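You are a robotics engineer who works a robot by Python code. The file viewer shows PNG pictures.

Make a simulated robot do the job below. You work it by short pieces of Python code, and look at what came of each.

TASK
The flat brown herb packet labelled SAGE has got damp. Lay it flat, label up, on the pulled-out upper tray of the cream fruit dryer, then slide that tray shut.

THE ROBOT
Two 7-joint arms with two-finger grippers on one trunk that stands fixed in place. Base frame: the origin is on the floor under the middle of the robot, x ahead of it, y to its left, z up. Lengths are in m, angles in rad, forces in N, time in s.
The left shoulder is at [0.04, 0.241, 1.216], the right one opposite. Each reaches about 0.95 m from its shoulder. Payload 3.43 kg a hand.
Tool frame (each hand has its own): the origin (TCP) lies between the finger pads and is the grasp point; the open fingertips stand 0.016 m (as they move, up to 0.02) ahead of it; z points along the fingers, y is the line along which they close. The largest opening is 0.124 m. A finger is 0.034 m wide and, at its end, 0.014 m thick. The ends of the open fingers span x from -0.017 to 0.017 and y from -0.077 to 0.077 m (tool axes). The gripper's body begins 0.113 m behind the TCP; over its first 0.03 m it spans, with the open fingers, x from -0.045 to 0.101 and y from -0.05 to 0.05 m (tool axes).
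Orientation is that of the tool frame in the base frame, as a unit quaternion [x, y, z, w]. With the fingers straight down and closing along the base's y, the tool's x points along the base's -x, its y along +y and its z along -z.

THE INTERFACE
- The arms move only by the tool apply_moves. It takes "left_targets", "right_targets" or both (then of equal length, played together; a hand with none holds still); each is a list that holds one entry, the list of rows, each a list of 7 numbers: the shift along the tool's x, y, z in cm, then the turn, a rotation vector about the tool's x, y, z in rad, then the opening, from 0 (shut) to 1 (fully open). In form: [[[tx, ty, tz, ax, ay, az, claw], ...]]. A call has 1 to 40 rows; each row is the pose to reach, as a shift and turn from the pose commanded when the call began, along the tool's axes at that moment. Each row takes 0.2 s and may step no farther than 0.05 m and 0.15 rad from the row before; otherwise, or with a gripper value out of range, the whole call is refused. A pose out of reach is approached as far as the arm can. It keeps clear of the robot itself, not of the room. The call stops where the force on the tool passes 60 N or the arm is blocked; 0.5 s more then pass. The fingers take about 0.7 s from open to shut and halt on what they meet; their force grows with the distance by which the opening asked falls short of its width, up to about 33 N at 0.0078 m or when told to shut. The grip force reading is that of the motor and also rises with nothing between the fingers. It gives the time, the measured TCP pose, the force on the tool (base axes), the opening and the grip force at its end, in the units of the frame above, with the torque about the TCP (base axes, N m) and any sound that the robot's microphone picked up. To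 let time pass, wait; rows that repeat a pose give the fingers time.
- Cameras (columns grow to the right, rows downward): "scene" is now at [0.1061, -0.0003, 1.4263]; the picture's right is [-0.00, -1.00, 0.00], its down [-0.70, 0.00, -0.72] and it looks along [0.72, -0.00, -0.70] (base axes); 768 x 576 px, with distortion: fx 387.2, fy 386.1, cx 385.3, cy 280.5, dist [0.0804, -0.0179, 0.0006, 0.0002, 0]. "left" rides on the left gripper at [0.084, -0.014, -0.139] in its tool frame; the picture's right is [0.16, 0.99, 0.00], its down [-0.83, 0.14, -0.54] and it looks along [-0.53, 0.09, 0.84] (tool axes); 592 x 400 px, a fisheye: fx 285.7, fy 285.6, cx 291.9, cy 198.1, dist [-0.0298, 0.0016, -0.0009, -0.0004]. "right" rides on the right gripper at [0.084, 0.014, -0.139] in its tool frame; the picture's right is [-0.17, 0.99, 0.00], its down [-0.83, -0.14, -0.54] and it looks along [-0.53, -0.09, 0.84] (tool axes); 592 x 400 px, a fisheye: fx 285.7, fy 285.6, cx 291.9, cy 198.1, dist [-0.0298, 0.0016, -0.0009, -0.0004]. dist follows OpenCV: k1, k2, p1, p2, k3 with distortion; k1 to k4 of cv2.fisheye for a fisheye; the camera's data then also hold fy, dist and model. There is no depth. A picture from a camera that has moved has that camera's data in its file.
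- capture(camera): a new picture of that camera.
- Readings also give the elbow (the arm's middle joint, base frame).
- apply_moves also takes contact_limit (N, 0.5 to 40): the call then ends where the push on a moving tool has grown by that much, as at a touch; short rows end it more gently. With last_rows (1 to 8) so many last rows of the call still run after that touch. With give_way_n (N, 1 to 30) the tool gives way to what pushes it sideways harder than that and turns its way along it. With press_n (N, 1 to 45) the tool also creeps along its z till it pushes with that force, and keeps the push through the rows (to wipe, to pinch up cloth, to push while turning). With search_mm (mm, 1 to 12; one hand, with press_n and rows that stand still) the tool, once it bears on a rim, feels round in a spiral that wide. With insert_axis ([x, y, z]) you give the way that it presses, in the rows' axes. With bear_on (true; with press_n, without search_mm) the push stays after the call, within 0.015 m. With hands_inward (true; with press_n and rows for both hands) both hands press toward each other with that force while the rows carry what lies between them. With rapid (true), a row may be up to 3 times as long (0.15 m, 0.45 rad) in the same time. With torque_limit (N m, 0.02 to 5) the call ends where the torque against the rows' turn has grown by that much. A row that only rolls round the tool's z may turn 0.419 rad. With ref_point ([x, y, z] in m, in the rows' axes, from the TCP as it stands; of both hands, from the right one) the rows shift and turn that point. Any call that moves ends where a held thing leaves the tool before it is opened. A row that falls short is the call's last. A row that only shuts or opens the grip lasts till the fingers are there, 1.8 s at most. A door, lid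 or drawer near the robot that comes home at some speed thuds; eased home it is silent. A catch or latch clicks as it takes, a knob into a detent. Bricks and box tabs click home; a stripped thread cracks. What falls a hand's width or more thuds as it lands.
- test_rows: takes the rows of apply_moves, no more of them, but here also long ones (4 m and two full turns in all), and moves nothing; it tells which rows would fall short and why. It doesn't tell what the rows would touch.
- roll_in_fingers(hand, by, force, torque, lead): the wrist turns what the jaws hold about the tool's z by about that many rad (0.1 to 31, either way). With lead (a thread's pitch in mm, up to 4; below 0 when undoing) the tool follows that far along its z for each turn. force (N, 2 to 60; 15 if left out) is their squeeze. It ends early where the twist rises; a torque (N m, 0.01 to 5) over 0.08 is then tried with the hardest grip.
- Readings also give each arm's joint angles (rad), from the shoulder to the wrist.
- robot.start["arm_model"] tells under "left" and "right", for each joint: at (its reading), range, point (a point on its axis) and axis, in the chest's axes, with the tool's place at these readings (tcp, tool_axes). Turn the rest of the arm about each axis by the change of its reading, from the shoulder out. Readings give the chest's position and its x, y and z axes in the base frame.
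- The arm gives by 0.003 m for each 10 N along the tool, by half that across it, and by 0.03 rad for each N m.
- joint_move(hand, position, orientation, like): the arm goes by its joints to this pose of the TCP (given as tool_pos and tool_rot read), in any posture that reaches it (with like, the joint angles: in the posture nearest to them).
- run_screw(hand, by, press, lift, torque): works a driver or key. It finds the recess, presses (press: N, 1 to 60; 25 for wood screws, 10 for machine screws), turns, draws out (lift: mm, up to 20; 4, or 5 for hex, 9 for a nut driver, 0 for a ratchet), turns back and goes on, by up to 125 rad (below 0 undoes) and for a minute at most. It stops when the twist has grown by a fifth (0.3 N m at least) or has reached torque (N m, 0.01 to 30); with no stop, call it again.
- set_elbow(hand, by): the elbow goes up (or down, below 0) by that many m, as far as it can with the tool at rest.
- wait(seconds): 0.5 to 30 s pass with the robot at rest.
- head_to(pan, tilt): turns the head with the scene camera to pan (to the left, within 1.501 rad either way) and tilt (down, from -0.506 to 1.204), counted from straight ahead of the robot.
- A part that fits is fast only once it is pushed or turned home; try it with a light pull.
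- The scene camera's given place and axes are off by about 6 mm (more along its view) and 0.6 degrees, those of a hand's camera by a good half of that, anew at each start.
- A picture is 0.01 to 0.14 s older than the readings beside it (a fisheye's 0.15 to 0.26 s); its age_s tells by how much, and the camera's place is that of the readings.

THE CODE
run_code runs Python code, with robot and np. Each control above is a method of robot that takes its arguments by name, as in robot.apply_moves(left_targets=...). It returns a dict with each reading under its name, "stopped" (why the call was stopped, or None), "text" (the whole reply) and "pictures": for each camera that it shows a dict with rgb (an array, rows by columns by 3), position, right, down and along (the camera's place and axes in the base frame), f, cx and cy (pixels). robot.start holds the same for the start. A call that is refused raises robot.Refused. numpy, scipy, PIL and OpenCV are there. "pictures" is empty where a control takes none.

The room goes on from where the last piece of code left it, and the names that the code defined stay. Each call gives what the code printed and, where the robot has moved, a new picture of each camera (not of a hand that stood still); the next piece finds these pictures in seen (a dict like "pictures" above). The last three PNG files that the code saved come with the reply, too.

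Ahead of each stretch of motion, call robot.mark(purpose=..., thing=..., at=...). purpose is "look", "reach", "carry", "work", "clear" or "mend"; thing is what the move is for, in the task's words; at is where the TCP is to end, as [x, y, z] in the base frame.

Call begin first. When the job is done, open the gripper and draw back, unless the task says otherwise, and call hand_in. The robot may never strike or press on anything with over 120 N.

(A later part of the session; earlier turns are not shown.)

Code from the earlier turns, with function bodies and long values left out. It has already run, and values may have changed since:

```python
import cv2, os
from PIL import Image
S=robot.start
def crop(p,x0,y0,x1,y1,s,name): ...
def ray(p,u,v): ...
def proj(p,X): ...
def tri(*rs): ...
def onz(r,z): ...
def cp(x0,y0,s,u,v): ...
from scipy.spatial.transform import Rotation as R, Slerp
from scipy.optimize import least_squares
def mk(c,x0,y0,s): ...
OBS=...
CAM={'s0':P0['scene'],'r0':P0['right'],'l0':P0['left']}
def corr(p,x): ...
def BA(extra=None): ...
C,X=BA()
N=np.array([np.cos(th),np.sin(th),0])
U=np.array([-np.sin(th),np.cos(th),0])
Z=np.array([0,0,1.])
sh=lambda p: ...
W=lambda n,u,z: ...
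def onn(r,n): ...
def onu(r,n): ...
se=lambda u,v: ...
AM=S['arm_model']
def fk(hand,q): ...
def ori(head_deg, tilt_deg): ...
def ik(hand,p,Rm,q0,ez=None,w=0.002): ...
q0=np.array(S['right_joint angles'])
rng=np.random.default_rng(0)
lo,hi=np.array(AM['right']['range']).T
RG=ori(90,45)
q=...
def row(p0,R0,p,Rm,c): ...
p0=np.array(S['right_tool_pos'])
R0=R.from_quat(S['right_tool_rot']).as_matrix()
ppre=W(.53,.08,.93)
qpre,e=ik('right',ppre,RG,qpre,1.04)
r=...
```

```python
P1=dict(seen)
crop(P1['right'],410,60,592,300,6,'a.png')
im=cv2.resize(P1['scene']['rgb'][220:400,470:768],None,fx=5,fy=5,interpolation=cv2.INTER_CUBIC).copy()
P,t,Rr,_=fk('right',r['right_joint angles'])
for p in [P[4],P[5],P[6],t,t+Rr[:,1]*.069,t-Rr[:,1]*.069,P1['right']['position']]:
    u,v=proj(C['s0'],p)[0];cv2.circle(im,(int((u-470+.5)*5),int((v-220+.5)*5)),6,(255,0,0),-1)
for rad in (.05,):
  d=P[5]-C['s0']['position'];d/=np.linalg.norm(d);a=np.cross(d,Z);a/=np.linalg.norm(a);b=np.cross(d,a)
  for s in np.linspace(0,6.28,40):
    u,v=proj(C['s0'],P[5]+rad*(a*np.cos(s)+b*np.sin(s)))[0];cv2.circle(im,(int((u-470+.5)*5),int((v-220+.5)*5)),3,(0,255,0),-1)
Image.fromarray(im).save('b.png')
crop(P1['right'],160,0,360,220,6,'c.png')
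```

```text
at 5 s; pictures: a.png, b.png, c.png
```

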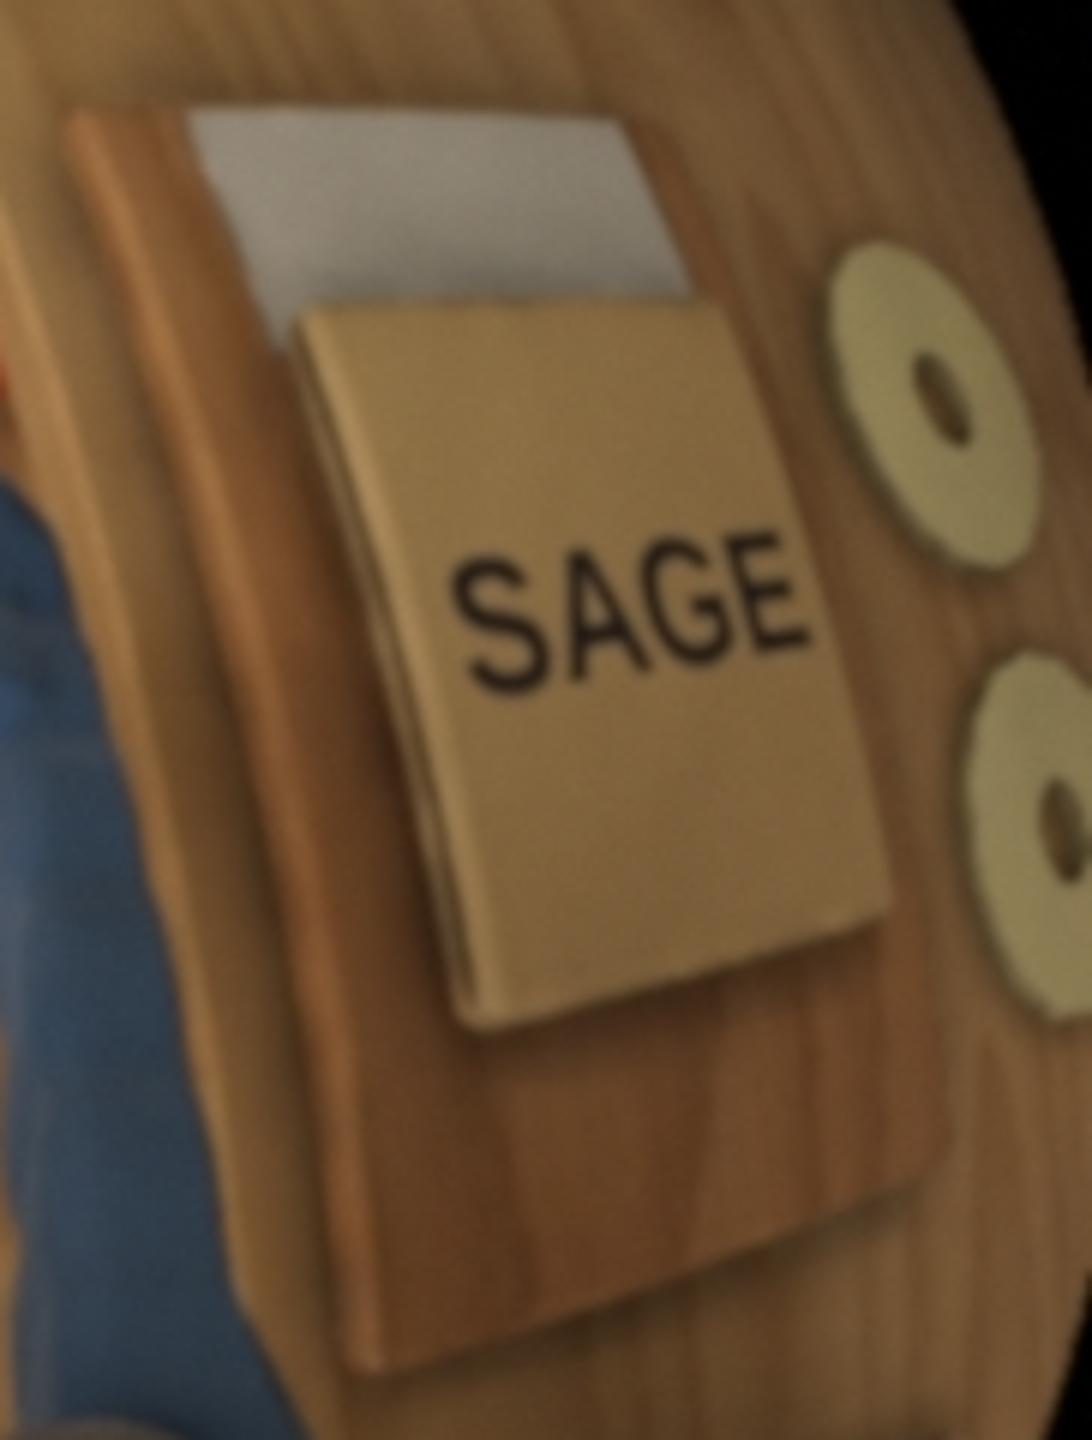

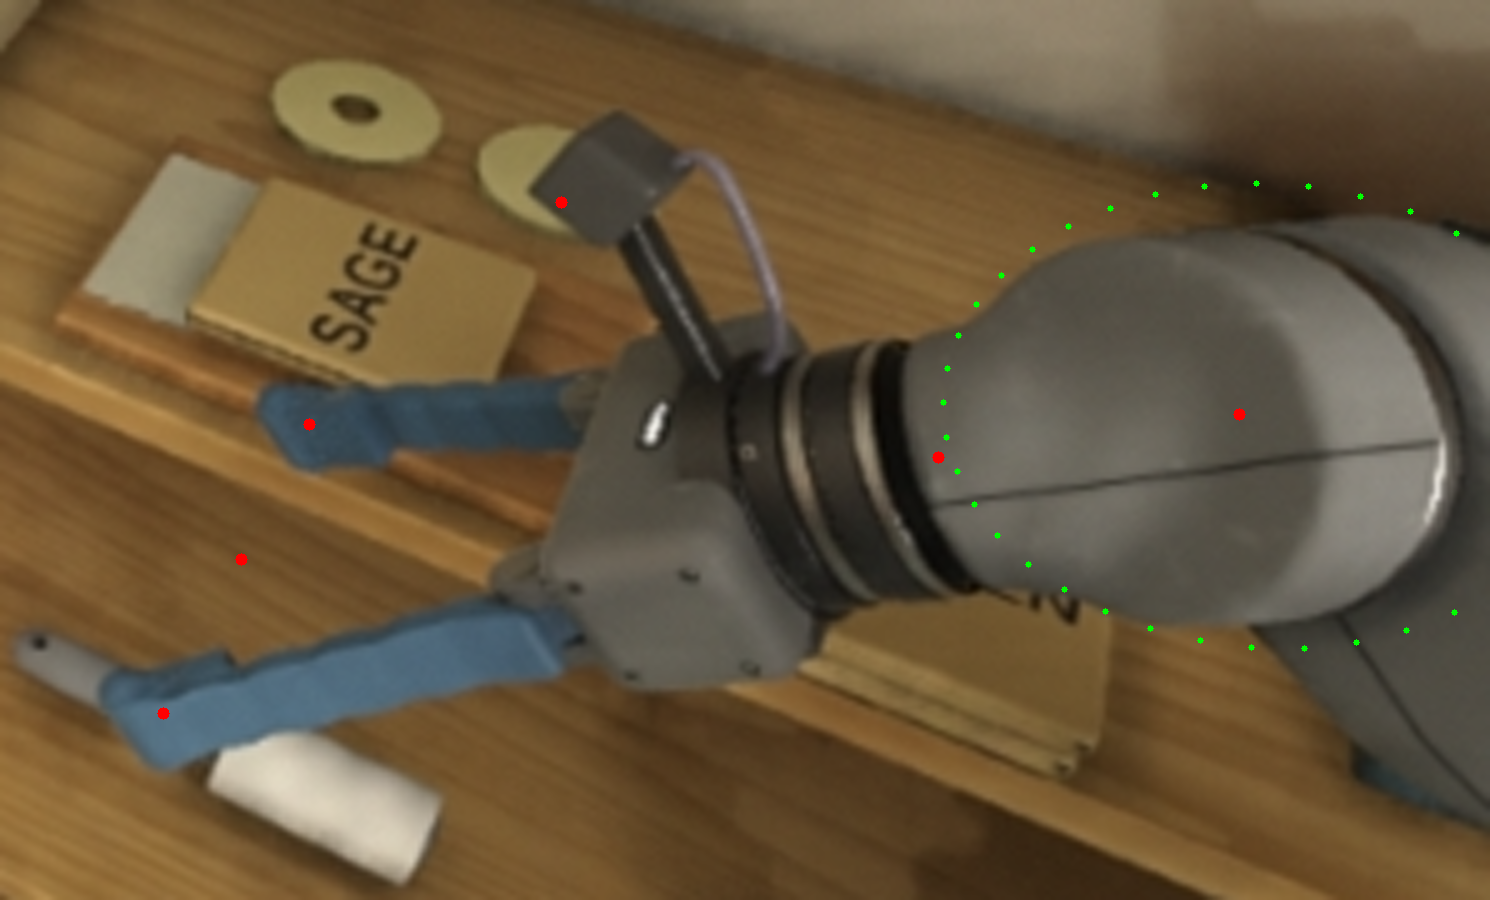

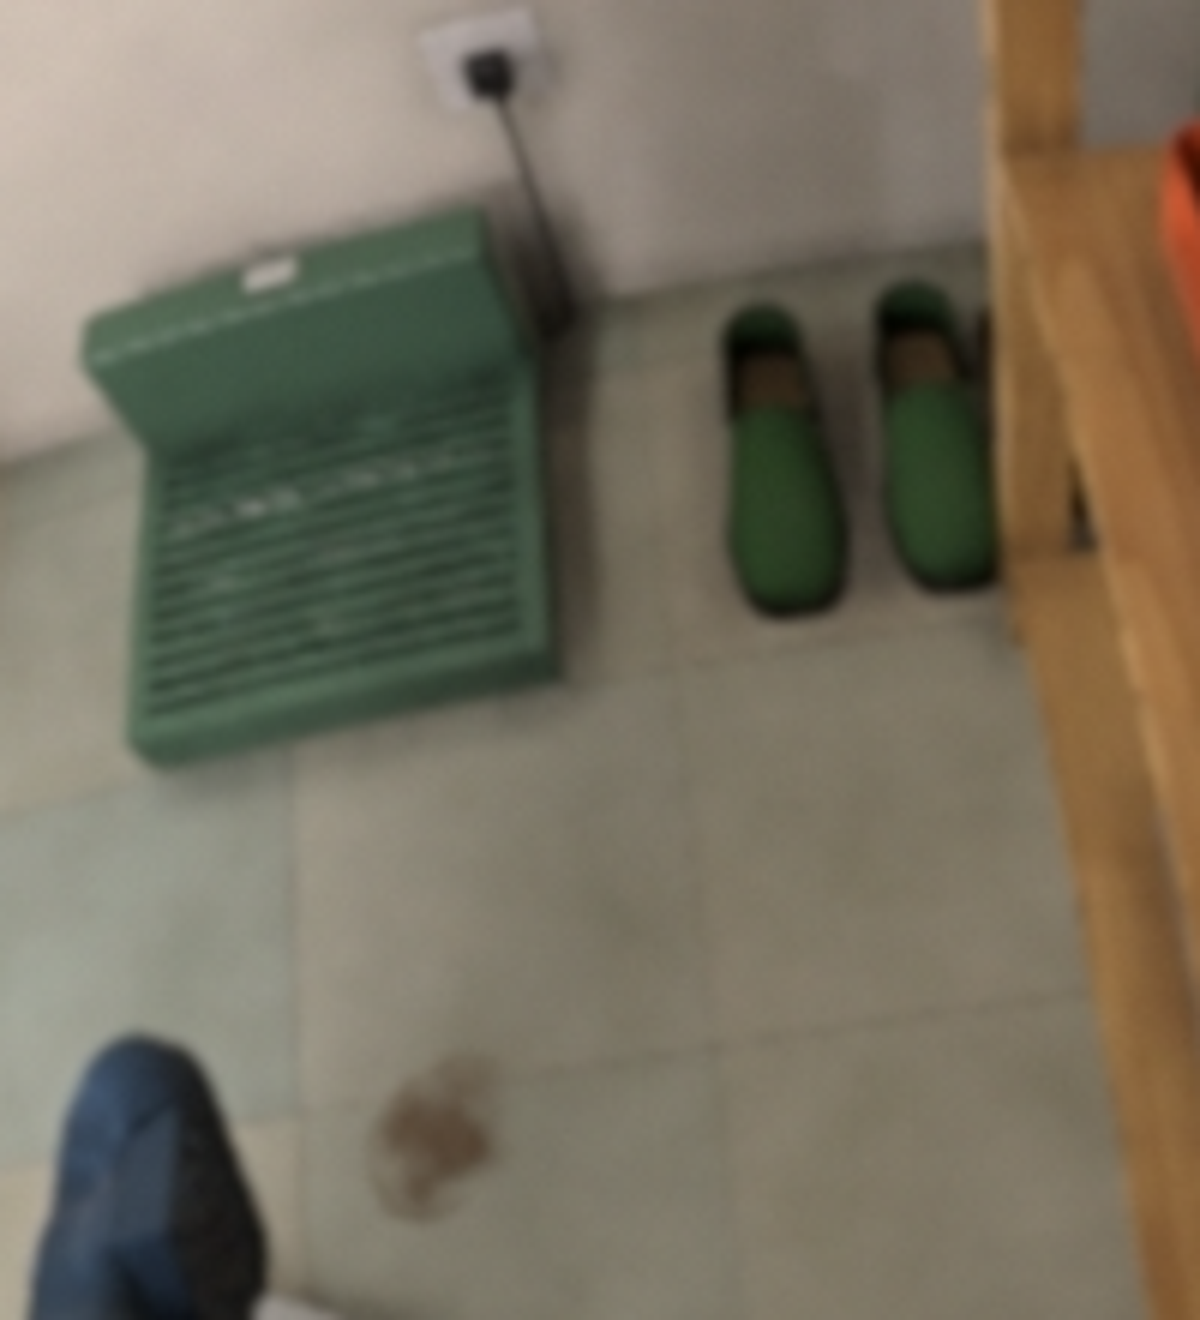

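```python
CAM['r1']=P1['right']
a1=mk('r1',410,60,6);c1=mk('r1',160,0,6)
for k,o in {'pk_fr':a1(497,1015),'pk_br':a1(890,905),'pk_fl':a1(312,312),'pk_bl':a1(718,301),'flap_f':a1(187,113),'flap_b':a1(618,121),'board_fr':a1(372,1368),'board_fl':a1(75,115),'ring1':a1(1062,830),'ring2':a1(941,398),'label':c1(271,274),'plug':c1(489,73),'f1':c1(718,1046),'f2':c1(682,668),'f3':c1(300,1113)}.items(): OBS[k].append(o)
C,X=BA()
for k in list(X)[:20]: print(k,sh(X[k]))
```

```text
cost 34.73055239535768 249 
 [[ 0.0034  0.0057 -0.0032 -0.0046  0.0072  0.001 ]
 [-0.0024  0.0038 -0.005  -0.0001 -0.0009  0.0043]
 [ 0.0035  0.0002  0.0061 -0.0051  0.0074 -0.0025]
 [ 0.0001  0.0001 -0.     -0.0003  0.0004  0.0001]
 [-0.0001  0.0001 -0.     -0.      0.0003  0.0005]
 [ 0.0002  0.      0.0002 -0.0007  0.001  -0.0004]
 [-0.0001  0.0001 -0.0002 -0.     -0.0004  0.0001]]
pk_fr [ 0.5921 -0.3457  0.8809] [('s0', 0.5), ('r0', 0.1), ('l0', 0.3), ('r1', 0.2)]
pk_br [ 0.6707 -0.3975  0.8812] [('s0', 0.1), ('r0', 0.3), ('l0', 0.4), ('r1', 0.1)]
pk_fl [ 0.6506 -0.2566  0.8812] [('s0', 0.7), ('r0', 0.6), ('r1', 0.0)]
pk_bl [ 0.7305 -0.3085  0.881 ] [('s0', 0.5), ('r0', 0.6), ('r1', 0.2)]
flap_f [ 0.6716 -0.2187  0.8719] [('s0', 0.2), ('r0', 0.6), ('r1', 0.3)]
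flap_b [ 0.7568 -0.275   0.8725] [('s0', 0.7), ('r0', 0.4), ('r1', 0.3)]
board_fr [ 0.5482 -0.3712  0.8702] [('s0', 0.4), ('r0', 0.2), ('l0', 0.7), ('r1', 0.2)]
board_fl [ 0.6559 -0.2065  0.8701] [('s0', 0.5), ('r0', 0.1), ('r1', 0.2)]
ring1 [ 0.7415 -0.4406  0.8682] [('s0', 0.2), ('r0', 0.7), ('l0', 0.8), ('r1', 0.3)]
ring2 [ 0.7909 -0.3655  0.8681] [('s0', 0.3), ('r0', 0.5), ('l0', 0.4), ('r1', 0.1)]
lind_bl [ 0.6306 -0.4883  0.8738] [('s0', 0.2), ('l0', 0.2), ('r0', 0.2)]
lind_br [ 0.5757 -0.5717  0.8738] [('s0', 0.1), ('l0', 0.2)]
dry_top_fr [ 0.7236 -0.1347  1.0562] [('s0', 0.8), ('l0', 0.5), ('r0', 0.4)]
dry_top_fl [0.8815 0.0983 1.0561] [('s0', 0.1), ('l0', 0.1)]
tray_top_r [ 0.5574 -0.0124  1.0448] [('s0', 0.3), ('l0', 0.3)]
tray_top_l [0.6971 0.2003 1.0442] [('s0', 0.2), ('l0', 0.1), ('r0', 0.4)]
tray_bot_r [ 0.553  -0.0125  0.9975] [('s0', 0.2), ('l0', 0.2)]
tray_bot_l [0.6886 0.1992 0.9974] [('s0', 0.2), ('l0', 0.2)]
handle_l [0.6148 0.1337 1.0206] [('s0', 0.2), ('l0', 0.2), ('r0', 0.6)]
dry_bot_fr [ 0.7242 -0.1362  0.8676] [('s0', 0.3), ('l0', 0.1), ('r0', 0.3)]
label [0.6743 0.7574 0.2022] [('s0', 0.1), ('l0', 0.1), ('r0', 0.1), ('r1', 0.1)]
slot1 [0.6276 0.4242 0.092 ] [('s0', 0.3), ('l0', 0.5), ('r0', 0.6)]
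slot2 [0.3883 0.5883 0.084 ] [('s0', 0.4), ('l0', 0.1), ('r0', 1.0)]
plug [0.8728 0.6938 0.3021] [('s0', 0.2), ('r0', 0.2), ('r1', 0.3)]
f1 [0.5492 0.1078 0.0001] [('s0', 0.1), ('l0', 0.5), ('r0', 0.1), ('r1', 0.3)]
f2 [ 0.7128  0.3573 -0.0002] [('s0', 0.4), ('l0', 0.9), ('r0', 0.3), ('r1', 0.8)]
f3 [0.2951 0.2752 0.0001] [('l0', 0.3), ('r0', 0.0), ('r1', 0.3)]
brush [ 0.7191 -0.2474  0.1821] [('s0', 0.3), ('l0', 0.1), ('r0', 0.4)]
pan [ 0.7275 -0.1771  0.1213] [('s0', 0.4), ('l0', 0.1), ('r0', 0.6)]
vac [ 0.5362 -0.5469  0.4999] [('s0', 0.1), ('l0', 0.0), ('r0', 0.3)]
pk_fr [0.6847 0.0349 0.8809]
pk_br [0.7789 0.0346 0.8812]
pk_fl [0.6849 0.1416 0.8812]
pk_bl [0.7802 0.1419 0.881 ]
flap_f [0.6817 0.1847 0.8719]
flap_b [0.7838 0.1843 0.8725]
board_fr [ 0.662  -0.0104  0.8702]
board_fl [0.6619 0.1864 0.8701]
ring1 [0.8617 0.0374 0.8682]
ring2 [0.862  0.1272 0.8681]
lind_bl [ 0.795  -0.0633  0.8738]
lind_br [ 0.7948 -0.1632  0.8738]
dry_top_fr [0.6793 0.2835 1.0562]
dry_top_fl [0.6838 0.565  1.0561]
tray_top_r [0.4732 0.2948 1.0448]
tray_top_l [0.4737 0.5493 1.0442]
tray_bot_r [0.4695 0.2924 0.9975]
tray_bot_l [0.4671 0.5437 0.9974]
handle_l [0.4412 0.4485 1.0206]
dry_bot_fr [0.6805 0.2826 0.8676]
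at 5 s; pictures: none, as the robot has not moved
```

```python
from scipy.interpolate import PchipInterpolator
CMD={'right':[ppre.copy(),RG.copy(),1.0],'left':[np.array(S['left_tool_pos']),R.from_quat(S['left_tool_rot']).as_matrix(),1.0]}
def plan(hand,wps,n,ease=True):
    p0,R0,c0=CMD[hand]
    Ps=np.array([p0]+[w[0] for w in wps]);Rs=R.from_matrix(np.array([R0]+[w[1] for w in wps]));cs=[c0]+[w[2] for w in wps]
    d=np.linalg.norm(np.diff(Ps,axis=0),axis=1)+0.1*(Rs[1:]*Rs[:-1].inv()).magnitude()+1e-5
    s=np.r_[0,np.cumsum(d)]/d.sum()
    B=np.stack([N,U,Z],1)
    f=PchipInterpolator(s,Ps@B);sl=Slerp(s,Rs)
    t=np.arange(1,n+1)/n
    if ease: t=0.7*(3*t**2-2*t**3)+0.3*t
    t=np.clip(t,0,s[-1])
    return [(B@f(x),sl(x).as_matrix(),float(np.interp(x,s,cs))) for x in t]
def rows(hand,pl): return [[float(v) for v in row(CMD[hand][0],CMD[hand][1],*w)] for w in pl]
def rep(r,hand):
    print('t',r['time'],'stopped',r['stopped'],hand,'pos',sh(np.array(r[hand+'_tool_pos'])),'F',sh(np.array(r[hand+'_force'])),'T',sh(np.array(r[hand+'_wrist_torque'])),'w',r[hand+'_width'],'g',r[hand+'_grip_force'],'el',sh(np.array(r[hand+'_elbow'])),'q',r[hand+'_joint angles'],'rot err',sh((R.from_quat(r[hand+'_tool_rot'])*R.from_matrix(CMD[hand][1]).inv()).as_rotvec()))
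    print([l for l in r['text'].split('\n') if not l.startswith(('left_','right_','chest','head','time'))])
def go(hand,wps,n,ease=True,**kw):
    pl=plan(hand,wps,n,ease)
    r=robot.apply_moves(**{hand+'_targets':[rows(hand,pl)]},**kw)
    CMD[hand]=list(pl[-1])
    if r['stopped']: CMD[hand][0]=np.array(r[hand+'_tool_pos'])
    rep(r,hand);return r
robot.mark(purpose="reach",thing="SAGE herb packet",at=[float(v) for v in W(.732,.09,.89)])
r=go('right',[(W(.70,.09,.92),RG,1)],8)
```

```text
t 6.7 stopped None right pos [0.6997 0.091  0.9205] F [-0.1704 -0.4701 -0.1   ] T [ 0.0138 -0.0029 -0.01  ] w 0.1242 g 0.0 el [ 0.4609 -0.3105  1.0436] q [0.688, 0.885, -0.538, 1.487, -1.981, 1.4, -1.176] rot err [-0.0002  0.0025 -0.0001]
["right joints allow a turn about the tool's z of: [4.538, -1.745]"]
at 7 s; pictures: scene, right
```

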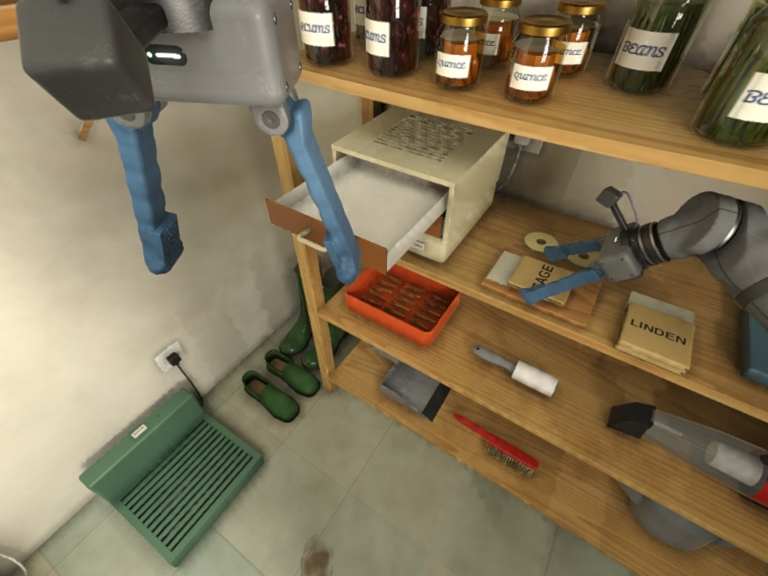

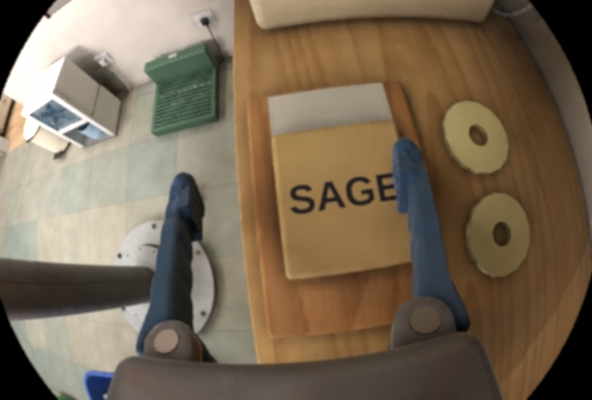

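```python
P2=dict(seen)
crop(P2['right'],230,60,540,350,4,'a.png')
crop(P2['right'],130,0,250,150,6,'b.png')
```

```text
at 7 s; pictures: a.png, b.png
```

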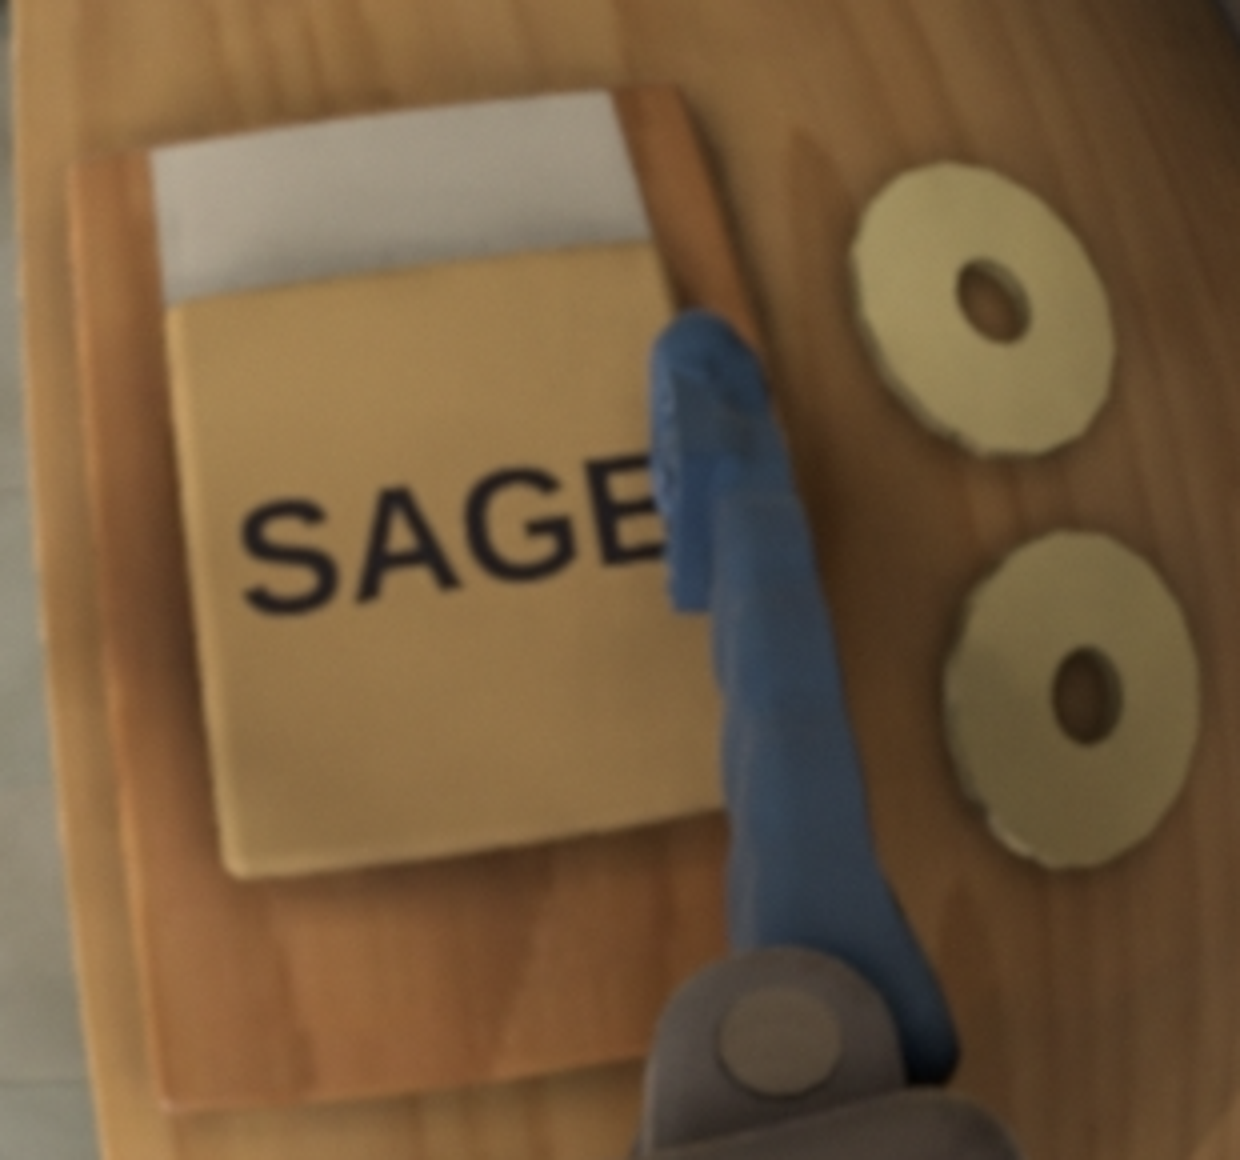

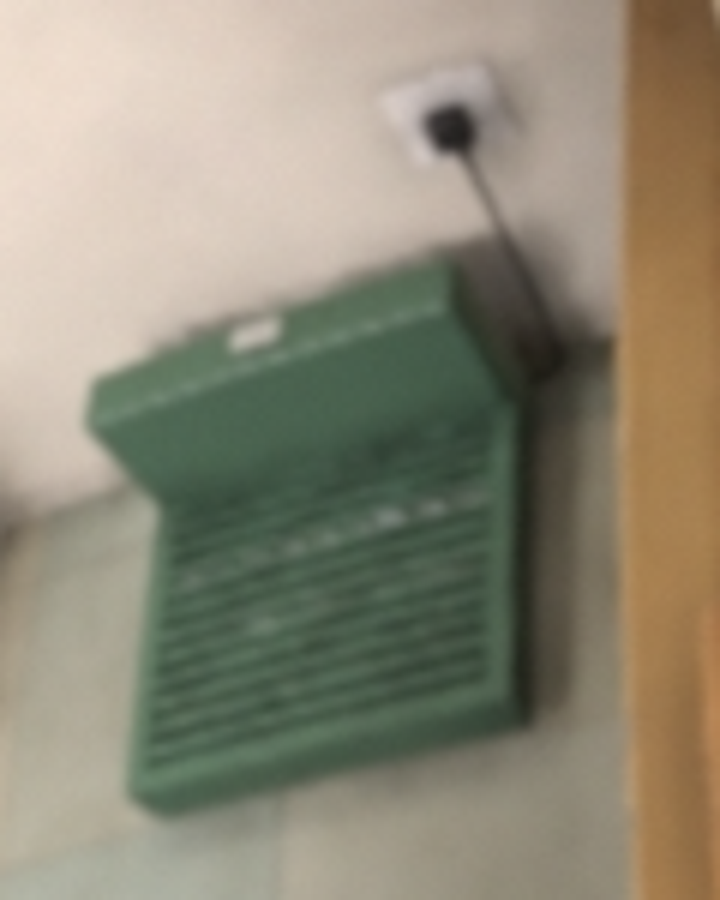

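```python
CAM['r2']=P2['right']
a2=mk('r2',230,60,4);c2=mk('r2',130,0,6)
for k,o in {'pk_fr':a2(240,868),'pk_fl':a2(180,308),'pk_bl':a2(648,243),'flap_f':a2(151,151),'flap_b':a2(608,90),'board_fr':a2(168,1105),'board_fl':a2(75,163),'ring1':a2(1087,695),'ring2':a2(993,300),'label':c2(255,335),'plug':c2(450,129)}.items(): OBS[k].append(o)
import io,contextlib
with contextlib.redirect_stdout(io.StringIO()) as f: C,X=BA()
print(f.getvalue()[:1600])
for k in list(X)[:20]: print(k,sh(X[k]))
for uv in [(166,310),(222,860),(655,245)]: print(sh(onz(ray(C['r2'],*a2(*uv)[1:]),.877)))
print('board back',sh(onz(ray(C['r2'],*a2(680,88)[1:]),.868)))
pt=np.array(r['right_tool_pos'])
for uv in [(393,175),(204,207)]: print('pad',sh(onz(ray(C['r2'],*uv),pt[2]))-sh(pt))
```

```text
cost 40.0185244042668 277 
 [[ 0.0034  0.0056 -0.0033 -0.0045  0.0066 -0.0007]
 [-0.0021  0.0039 -0.0053 -0.0007 -0.0012  0.0023]
 [ 0.0036  0.0001  0.0061 -0.0051  0.0077 -0.0042]
 [ 0.0001  0.0001 -0.     -0.0003  0.0004 -0.    ]
 [-0.      0.0001 -0.      0.      0.0005  0.0006]
 [ 0.0002  0.      0.0002 -0.0007  0.001  -0.0006]
 [-0.0001 -0.0006 -0.      0.0001 -0.      0.0001]
 [ 0.      0.0006 -0.0001 -0.0002 -0.0007 -0.0004]]
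pk_fr [ 0.5922 -0.3448  0.8822] [('s0', 0.5), ('r0', 0.3), ('l0', 0.3), ('r1', 0.4), ('r2', 0.2)]
pk_br [ 0.6708 -0.3966  0.8824] [('s0', 0.1), ('r0', 0.3), ('l0', 0.2), ('r1', 0.1)]
pk_fl [ 0.6507 -0.2564  0.8819] [('s0', 0.7), ('r0', 0.6), ('r1', 0.1), ('r2', 0.3)]
pk_bl [ 0.7287 -0.3074  0.8827] [('s0', 0.3), ('r0', 0.8), ('r1', 0.5), ('r2', 0.3)]
flap_f [ 0.6711 -0.2184  0.8733] [('s0', 0.4), ('r0', 0.7), ('r1', 0.5), ('r2', 0.1)]
flap_b [ 0.7554 -0.2741  0.8743] [('s0', 0.5), ('r0', 0.5), ('r1', 0.2), ('r2', 0.1)]
board_fr [ 0.5495 -0.3715  0.8695] [('s0', 0.5), ('r0', 0.1), ('l0', 0.7), ('r1', 0.3), ('r2', 0.1)]
board_fl [ 0.6577 -0.2058  0.8694] [('s0', 0.4), ('r0', 0.3), ('r1', 0.5), ('r2', 0.4)]
ring1 [ 0.7456 -0.4422  0.8659] [('s0', 0.1), ('r0', 0.5), ('l0', 1.0), ('r1', 0.4), ('r2', 0.1)]
ring2 [ 0.7952 -0.3664  0.8659] [('s0', 0.2), ('r0', 0.3), ('l0', 0.7), ('r1', 0.4), ('r2', 0.1)]
lind_bl [ 0.6321 -0.4886  0.8736] [('s0', 0.2), ('l0', 0.2), ('r0', 0.2)]
lind_br [ 0.5774 -0.5724  0.8736] [('s0', 0.1), ('l0', 0.2)]
dry_top_fr [ 0.7242 -0.134   1.0563] [('s0', 0.8), ('l0', 0.5), ('r0', 0.4)]
dry_top_fl [0.8814 0.0993 1.0562] [('s0',
pk_fr [0.6843 0.0357 0.8822]
pk_br [0.7785 0.0354 0.8824]
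pk_fl [0.6849 0.1418 0.8819]
pk_bl [0.7781 0.1417 0.8827]
flap_f [0.6811 0.1847 0.8733]
flap_b [0.7821 0.1842 0.8743]
board_fr [ 0.6632 -0.01    0.8695]
board_fl [0.663  0.1879 0.8694]
ring1 [0.866  0.0382 0.8659]
ring2 [0.8661 0.1289 0.8659]
lind_bl [ 0.7965 -0.0627  0.8736]
lind_br [ 0.7966 -0.1627  0.8736]
dry_top_fr [0.6793 0.2844 1.0563]
dry_top_fl [0.6831 0.5657 1.0562]
tray_top_r [0.4731 0.2952 1.0448]
tray_top_l [0.473  0.5496 1.0442]
tray_bot_r [0.4696 0.2928 0.9974]
tray_bot_l [0.4666 0.5441 0.9973]
handle_l [0.4407 0.4487 1.0208]
dry_bot_fr [0.6808 0.2833 0.8675]
[0.6814 0.144  0.877 ]
[0.6805 0.0374 0.877 ]
[0.7811 0.1437 0.877 ]
board back [0.8016 0.1876 0.868 ]
pad [ 0.058  -0.0032  0.    ]
pad [-0.0586 -0.006   0.    ]
at 7 s; pictures: none, as the robot has not moved
```

```python
pl=[(W(n,u,z),RG,1.0) for n,u,z in [(.710,.092,.919),(.720,.094,.917),(.728,.096,.913),(.7312,.096,.907),(.7312,.096,.900),(.7312,.096,.896)]]+[(W(.7312,.096,z),RG,1.0) for z in np.arange(.894,.8805,-.0015)]
robot.mark(purpose="reach",thing="SAGE herb packet",at=[float(v) for v in W(.7312,.096,.888)])
r=robot.apply_moves(right_targets=[rows('right',pl)],contact_limit=3)
rep(r,'right');print(r['text'])
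```

```text
t 10.2 stopped stopped in row 12 (right hand): the force on the tool changed by as much as was asked; the commanded pose now lies on the row's line, as far along as the tool got right pos [0.7317 0.096  0.8929] F [ 0.4122 -0.4473  1.6   ] T [-0.0058 -0.0277  0.    ] w 0.1242 g 0.0 el [ 0.4703 -0.2814  1.0376] q [0.737, 0.805, -0.557, 1.3, -1.991, 1.405, -1.304] rot err [ 0.0005  0.     -0.0011]
["right joints allow a turn about the tool's z of: [4.712, -1.745]", "stopped in row 12 (right hand): the force on the tool changed by as much as was asked; the commanded pose now lies on the row's line, as far along as the tool got"]
time: 10.2
left_tool_pos: [0.3276, 0.0885, 1.2346]
left_tool_rot: [0.038, 0.999, -0.002, -0.001]
left_force: [-0.2, 0.6, 0.7]
left_wrist_torque: [0.0, 0.01, 0.04]
left_width: 0.124
left_grip_force: 0.1
left_joint angles: [2.087, 0.559, -1.318, 2.044, -1.737, 2.26, -2.409]
left_elbow: [0.3207, 0.4135, 1.3846]
right_tool_pos: [0.6648, -0.3203, 0.8929]
right_tool_rot: [0.813, 0.439, 0.337, -0.182]
right_force: [0.1, -0.6, 1.6]
right_wrist_torque: [-0.02, -0.02, 0.0]
right_width: 0.1242
right_grip_force: 0.0
right_joint angles: [0.737, 0.805, -0.557, 1.3, -1.991, 1.405, -1.304]
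right_elbow: [0.2394, -0.493, 1.0376]
right joints allow a turn about the tool's z of: [4.712, -1.745]
chest position: [-0.0008, 0.0011, 1.2153]
chest axes: [[1.0, 0.0, 0.0], [0.0, 1.0, 0.0], [0.0, 0.0, 1.0]]
head pan, tilt: [-0.005, 0.771]
stopped in row 12 (right hand): the force on the tool changed by as much as was asked; the commanded pose now lies on the row's line, as far along as the tool got
at 10 s; pictures: scene, right
```

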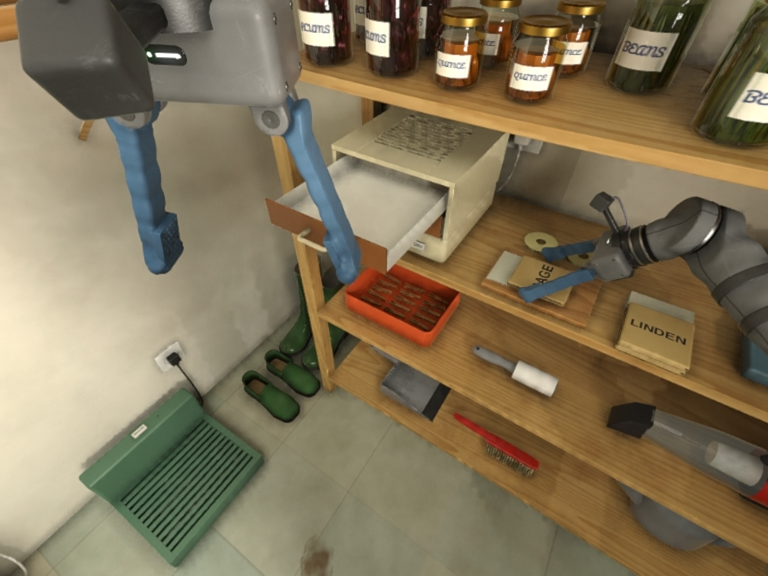

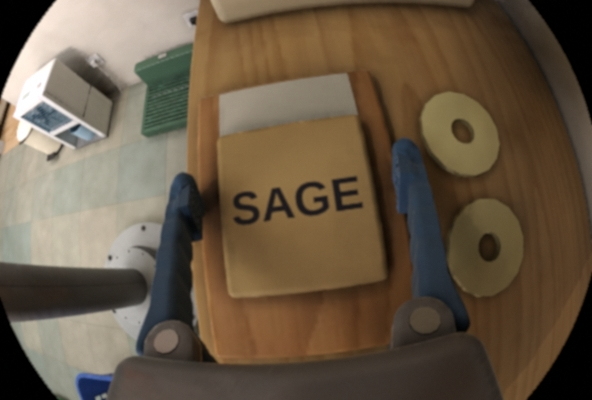

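```python
CMD['right']=[W(.7312,.096,.8929),RG,1.0]
pl=[(W(.7312,.096,z),RG,c) for z,c in [(.8939,.93),(.8944,.85),(.8944,.78),(.8944,.74),(.8944,.74)]]
r=robot.apply_moves(right_targets=[rows('right',pl)]);CMD['right']=list(pl[-1])
rep(r,'right')
p=robot.capture(camera='scene')['pictures']['scene'];crop(p,475,230,630,335,8,'a.png')
```

```text
t 12.6 stopped stopped in row 5 (right hand): the held thing left the tool; the commanded pose is now the measured one right pos [0.7322 0.0956 0.8943] F [ 0.1323 -0.75    3.3   ] T [0.0058 0.0277 0.    ] w 0.0912 g 2.0 el [ 0.4715 -0.2842  1.0347] q [0.738, 0.808, -0.557, 1.306, -1.991, 1.408, -1.3] rot err [ 0.0005  0.     -0.0011]
["right joints allow a turn about the tool's z of: [4.712, -1.745]", 'stopped in row 5 (right hand): the held thing left the tool; the commanded pose is now the measured one']
at 13 s; pictures: scene, right, a.png
```

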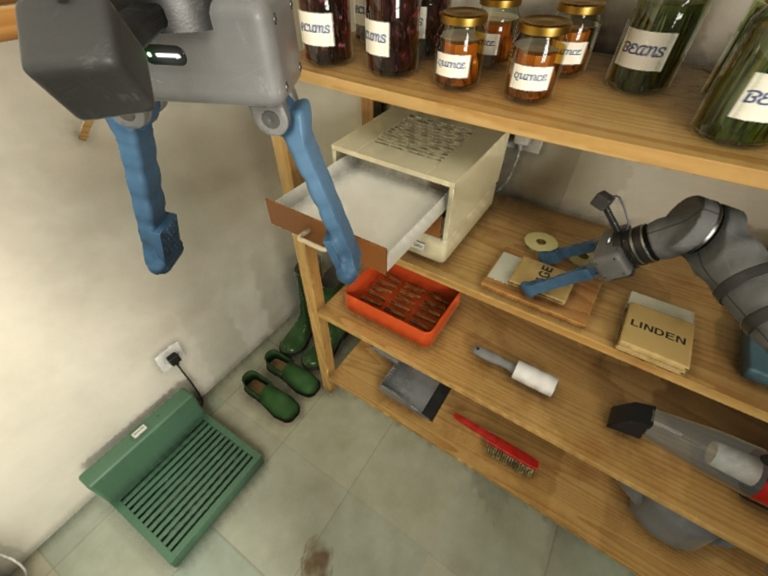

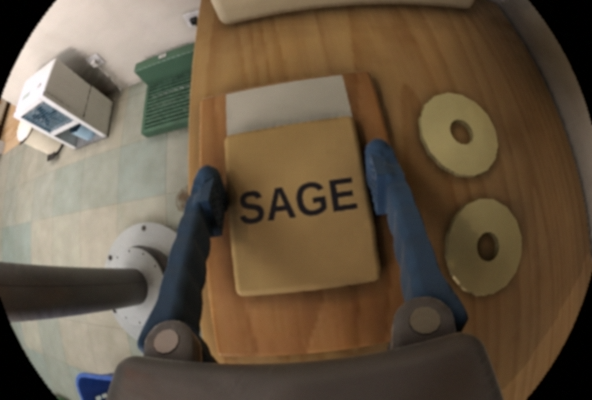

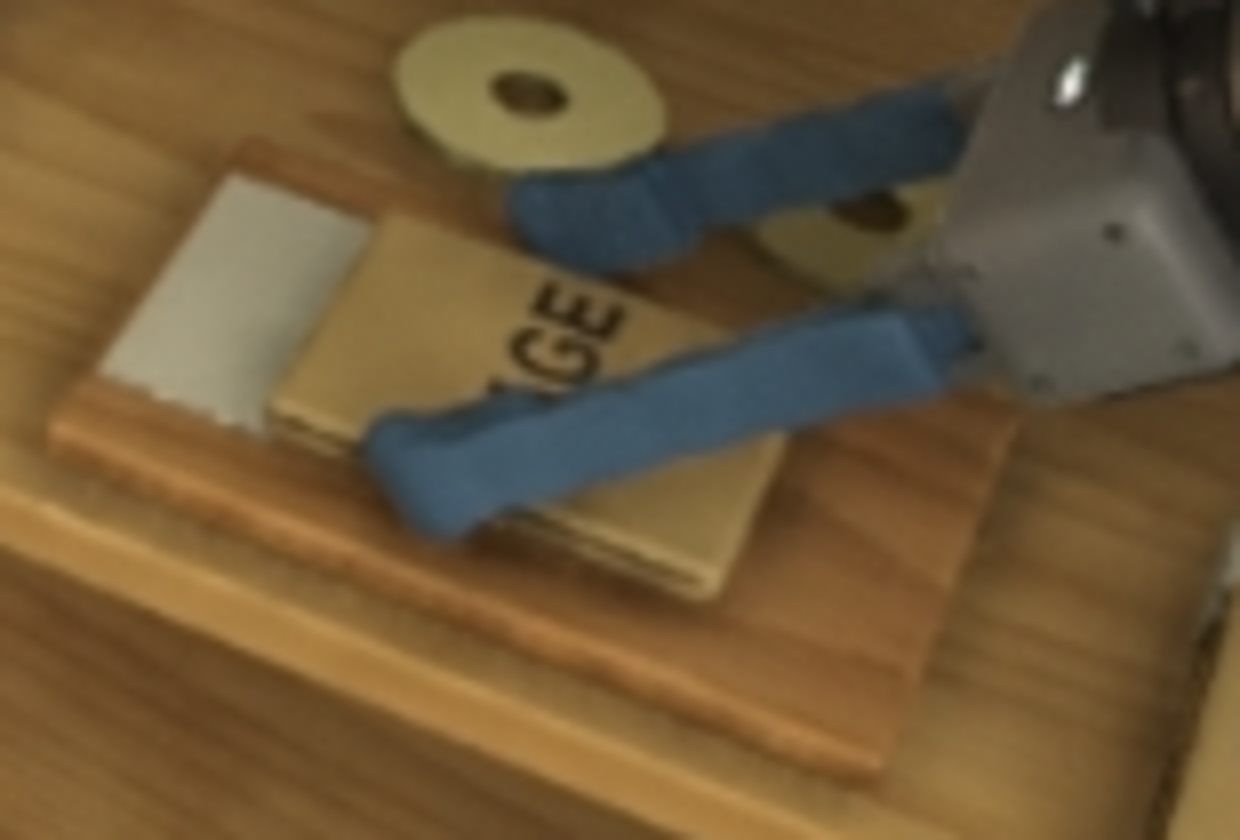

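```python
P4=dict(seen)
c=robot.capture(camera='right');print(c['text'])
p4=c['pictures']['right']
crop(p4,170,55,430,375,4,'a.png')
print(sorted(os.listdir('pics')))
crop(p,475,240,610,335,10,'b.png')
```

```text
taken
['000_left.json', '000_left.png', '000_right.json', '000_right.png', '000_scene.json', '000_scene.png', '001_left.json', '001_left.png', '001_right.json', '001_right.png', '001_scene.json', '001_scene.png', '003_left.json', '003_left.png', '003_right.json', '003_right.png', '003_scene.json', '003_scene.png', '005_left.json', '005_left.png', '005_right.json', '005_right.png', '005_scene.json', '005_scene.png', '007_left.json', '007_left.png', '007_right.json', '007_right.png', '007_scene.json', '007_scene.png', '009_left.json', '009_left.png', '009_right.json', '009_right.png', '009_scene.json', '009_scene.png', '011_scene.json', '011_scene.png', '012_left.json', '012_left.png', '012_right.json', '012_right.png', '012_scene.json', '012_scene.png', '013_right.json', '013_right.png']
at 13 s; pictures: a.png, b.png
```

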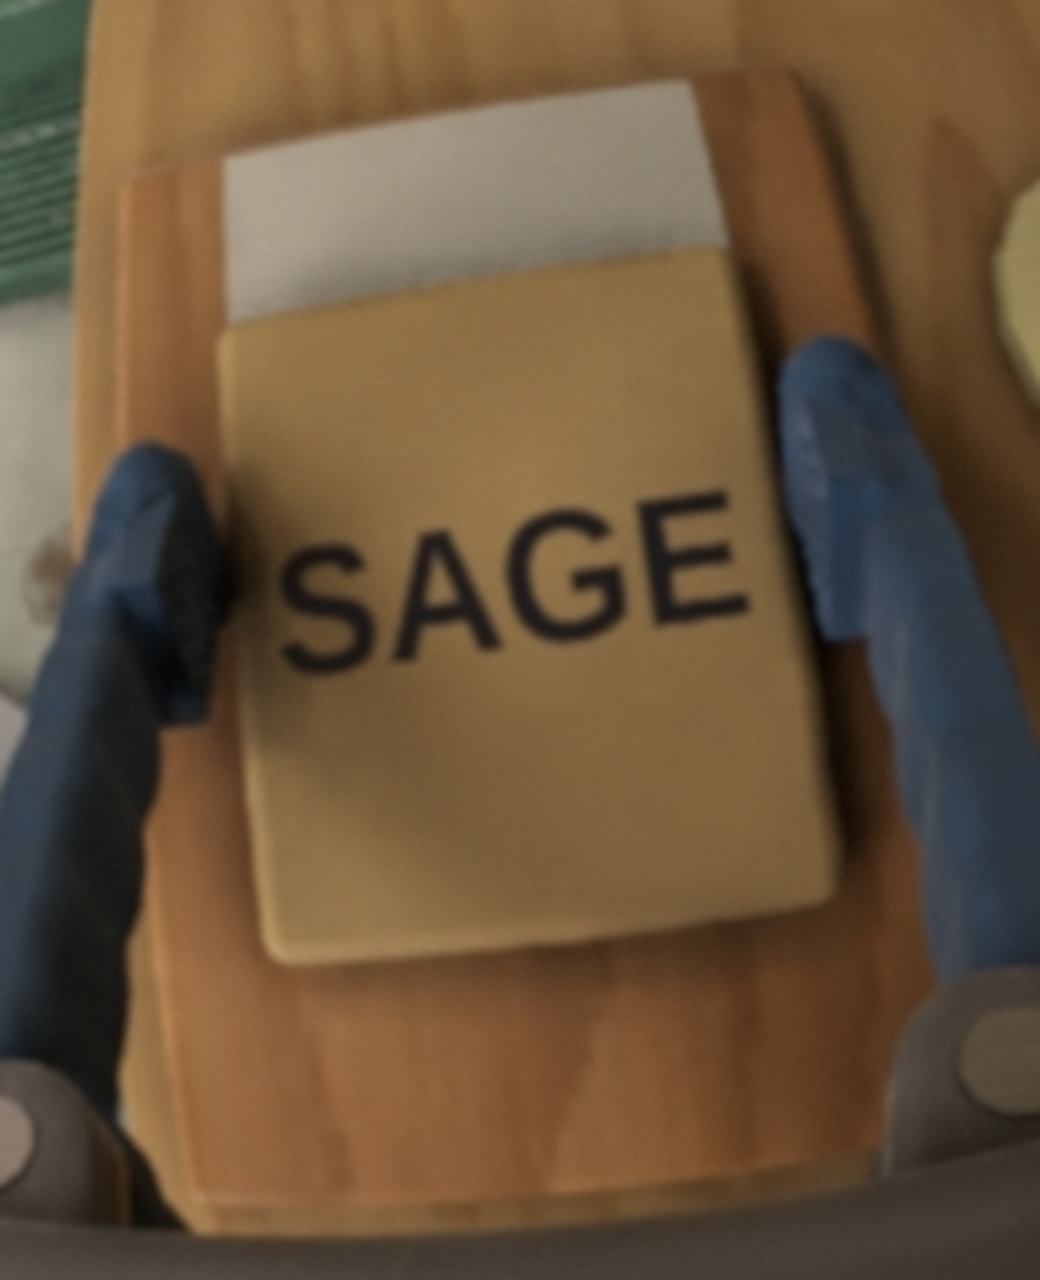

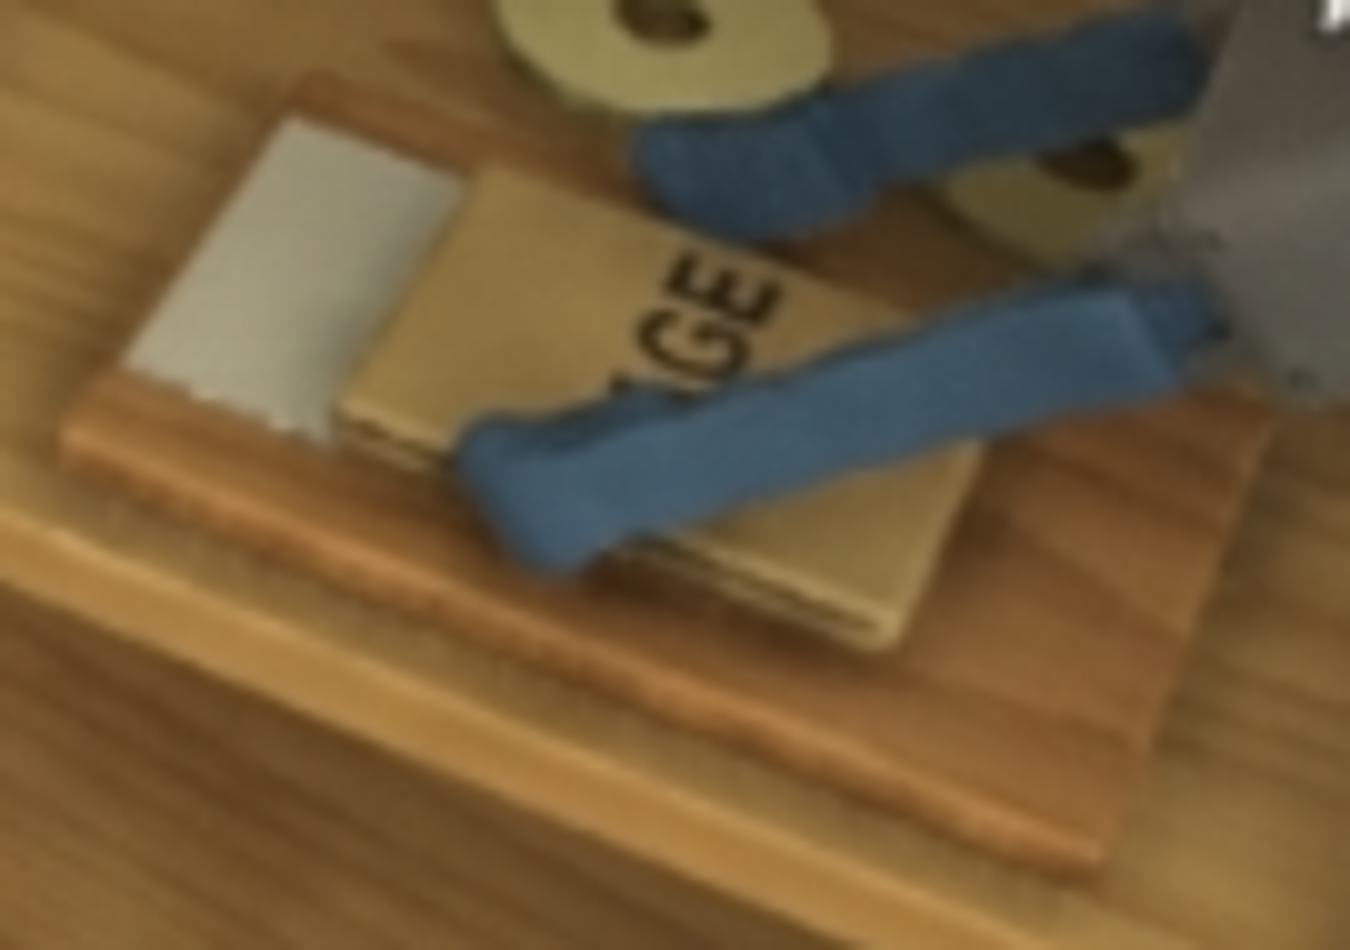

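```python
import json
XR=np.array([-0.0021,0.0039,-0.0053,-0.0007,-0.0012,0.0023]);XS=np.array([0.0034,0.0056,-0.0033,-0.0048,0.007,-0.0007])
def rect(p,x,z,n0,n1,u0,u1,res=0.0002):
    q=corr(p,x);ns=np.arange(n0,n1,res);us=np.arange(u1,u0,-res)
    G=ns[None,:,None]*N+us[:,None,None]*U+z*Z
    uv=proj(q,G.reshape(-1,3)).reshape(len(us),len(ns),2).astype(np.float32)
    return cv2.remap(p['rgb'],uv[...,0],uv[...,1],cv2.INTER_CUBIC)
w=robot.wait(seconds=1.5);rep(w,'right')
p5=robot.capture(camera='right')['pictures']['right']
ims=[rect(p,XR,.879,.655,.805,0.02,.20,.0003) for p in (P2['right'],p4,p5)]
Image.fromarray(np.hstack(ims)).save('a.png')
def flapw(p,z=.874,u=.168):
    im=rect(p,XR,z,.665,.80,u-.005,u+.005,.0001).astype(float).mean(0)
    s=im[:,2]/im[:,0];t=(np.percentile(s,5)+np.percentile(s,70))/2;i=np.where(s>t)[0]
    return .665+i[0]*1e-4,.665+i[-1]*1e-4,(i[-1]-i[0])*1e-4
for p in (P2['right'],r['pictures'].get('right',p4),P4['right'],p4,p5): print(flapw(p))
```

```text
t 14.1 stopped None right pos [0.7322 0.0956 0.8943] F [-1.3037 -0.0166  0.2   ] T [-0.0113 -0.0193  0.01  ] w 0.0912 g 1.7 el [ 0.4711 -0.2831  1.0379] q [0.738, 0.808, -0.557, 1.306, -1.991, 1.408, -1.3] rot err [-0.0023 -0.0014  0.0002]
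[]
(np.float64(0.6807000000000001), np.float64(0.7825000000000001), np.float64(0.1018))
(np.float64(0.6835), np.float64(0.7774000000000001), np.float64(0.09390000000000001))
(np.float64(0.6835), np.float64(0.7774000000000001), np.float64(0.09390000000000001))
(np.float64(0.6835), np.float64(0.7774000000000001), np.float64(0.09390000000000001))
(np.float64(0.6835), np.float64(0.7773000000000001), np.float64(0.09380000000000001))
at 14 s; pictures: scene, a.png
```

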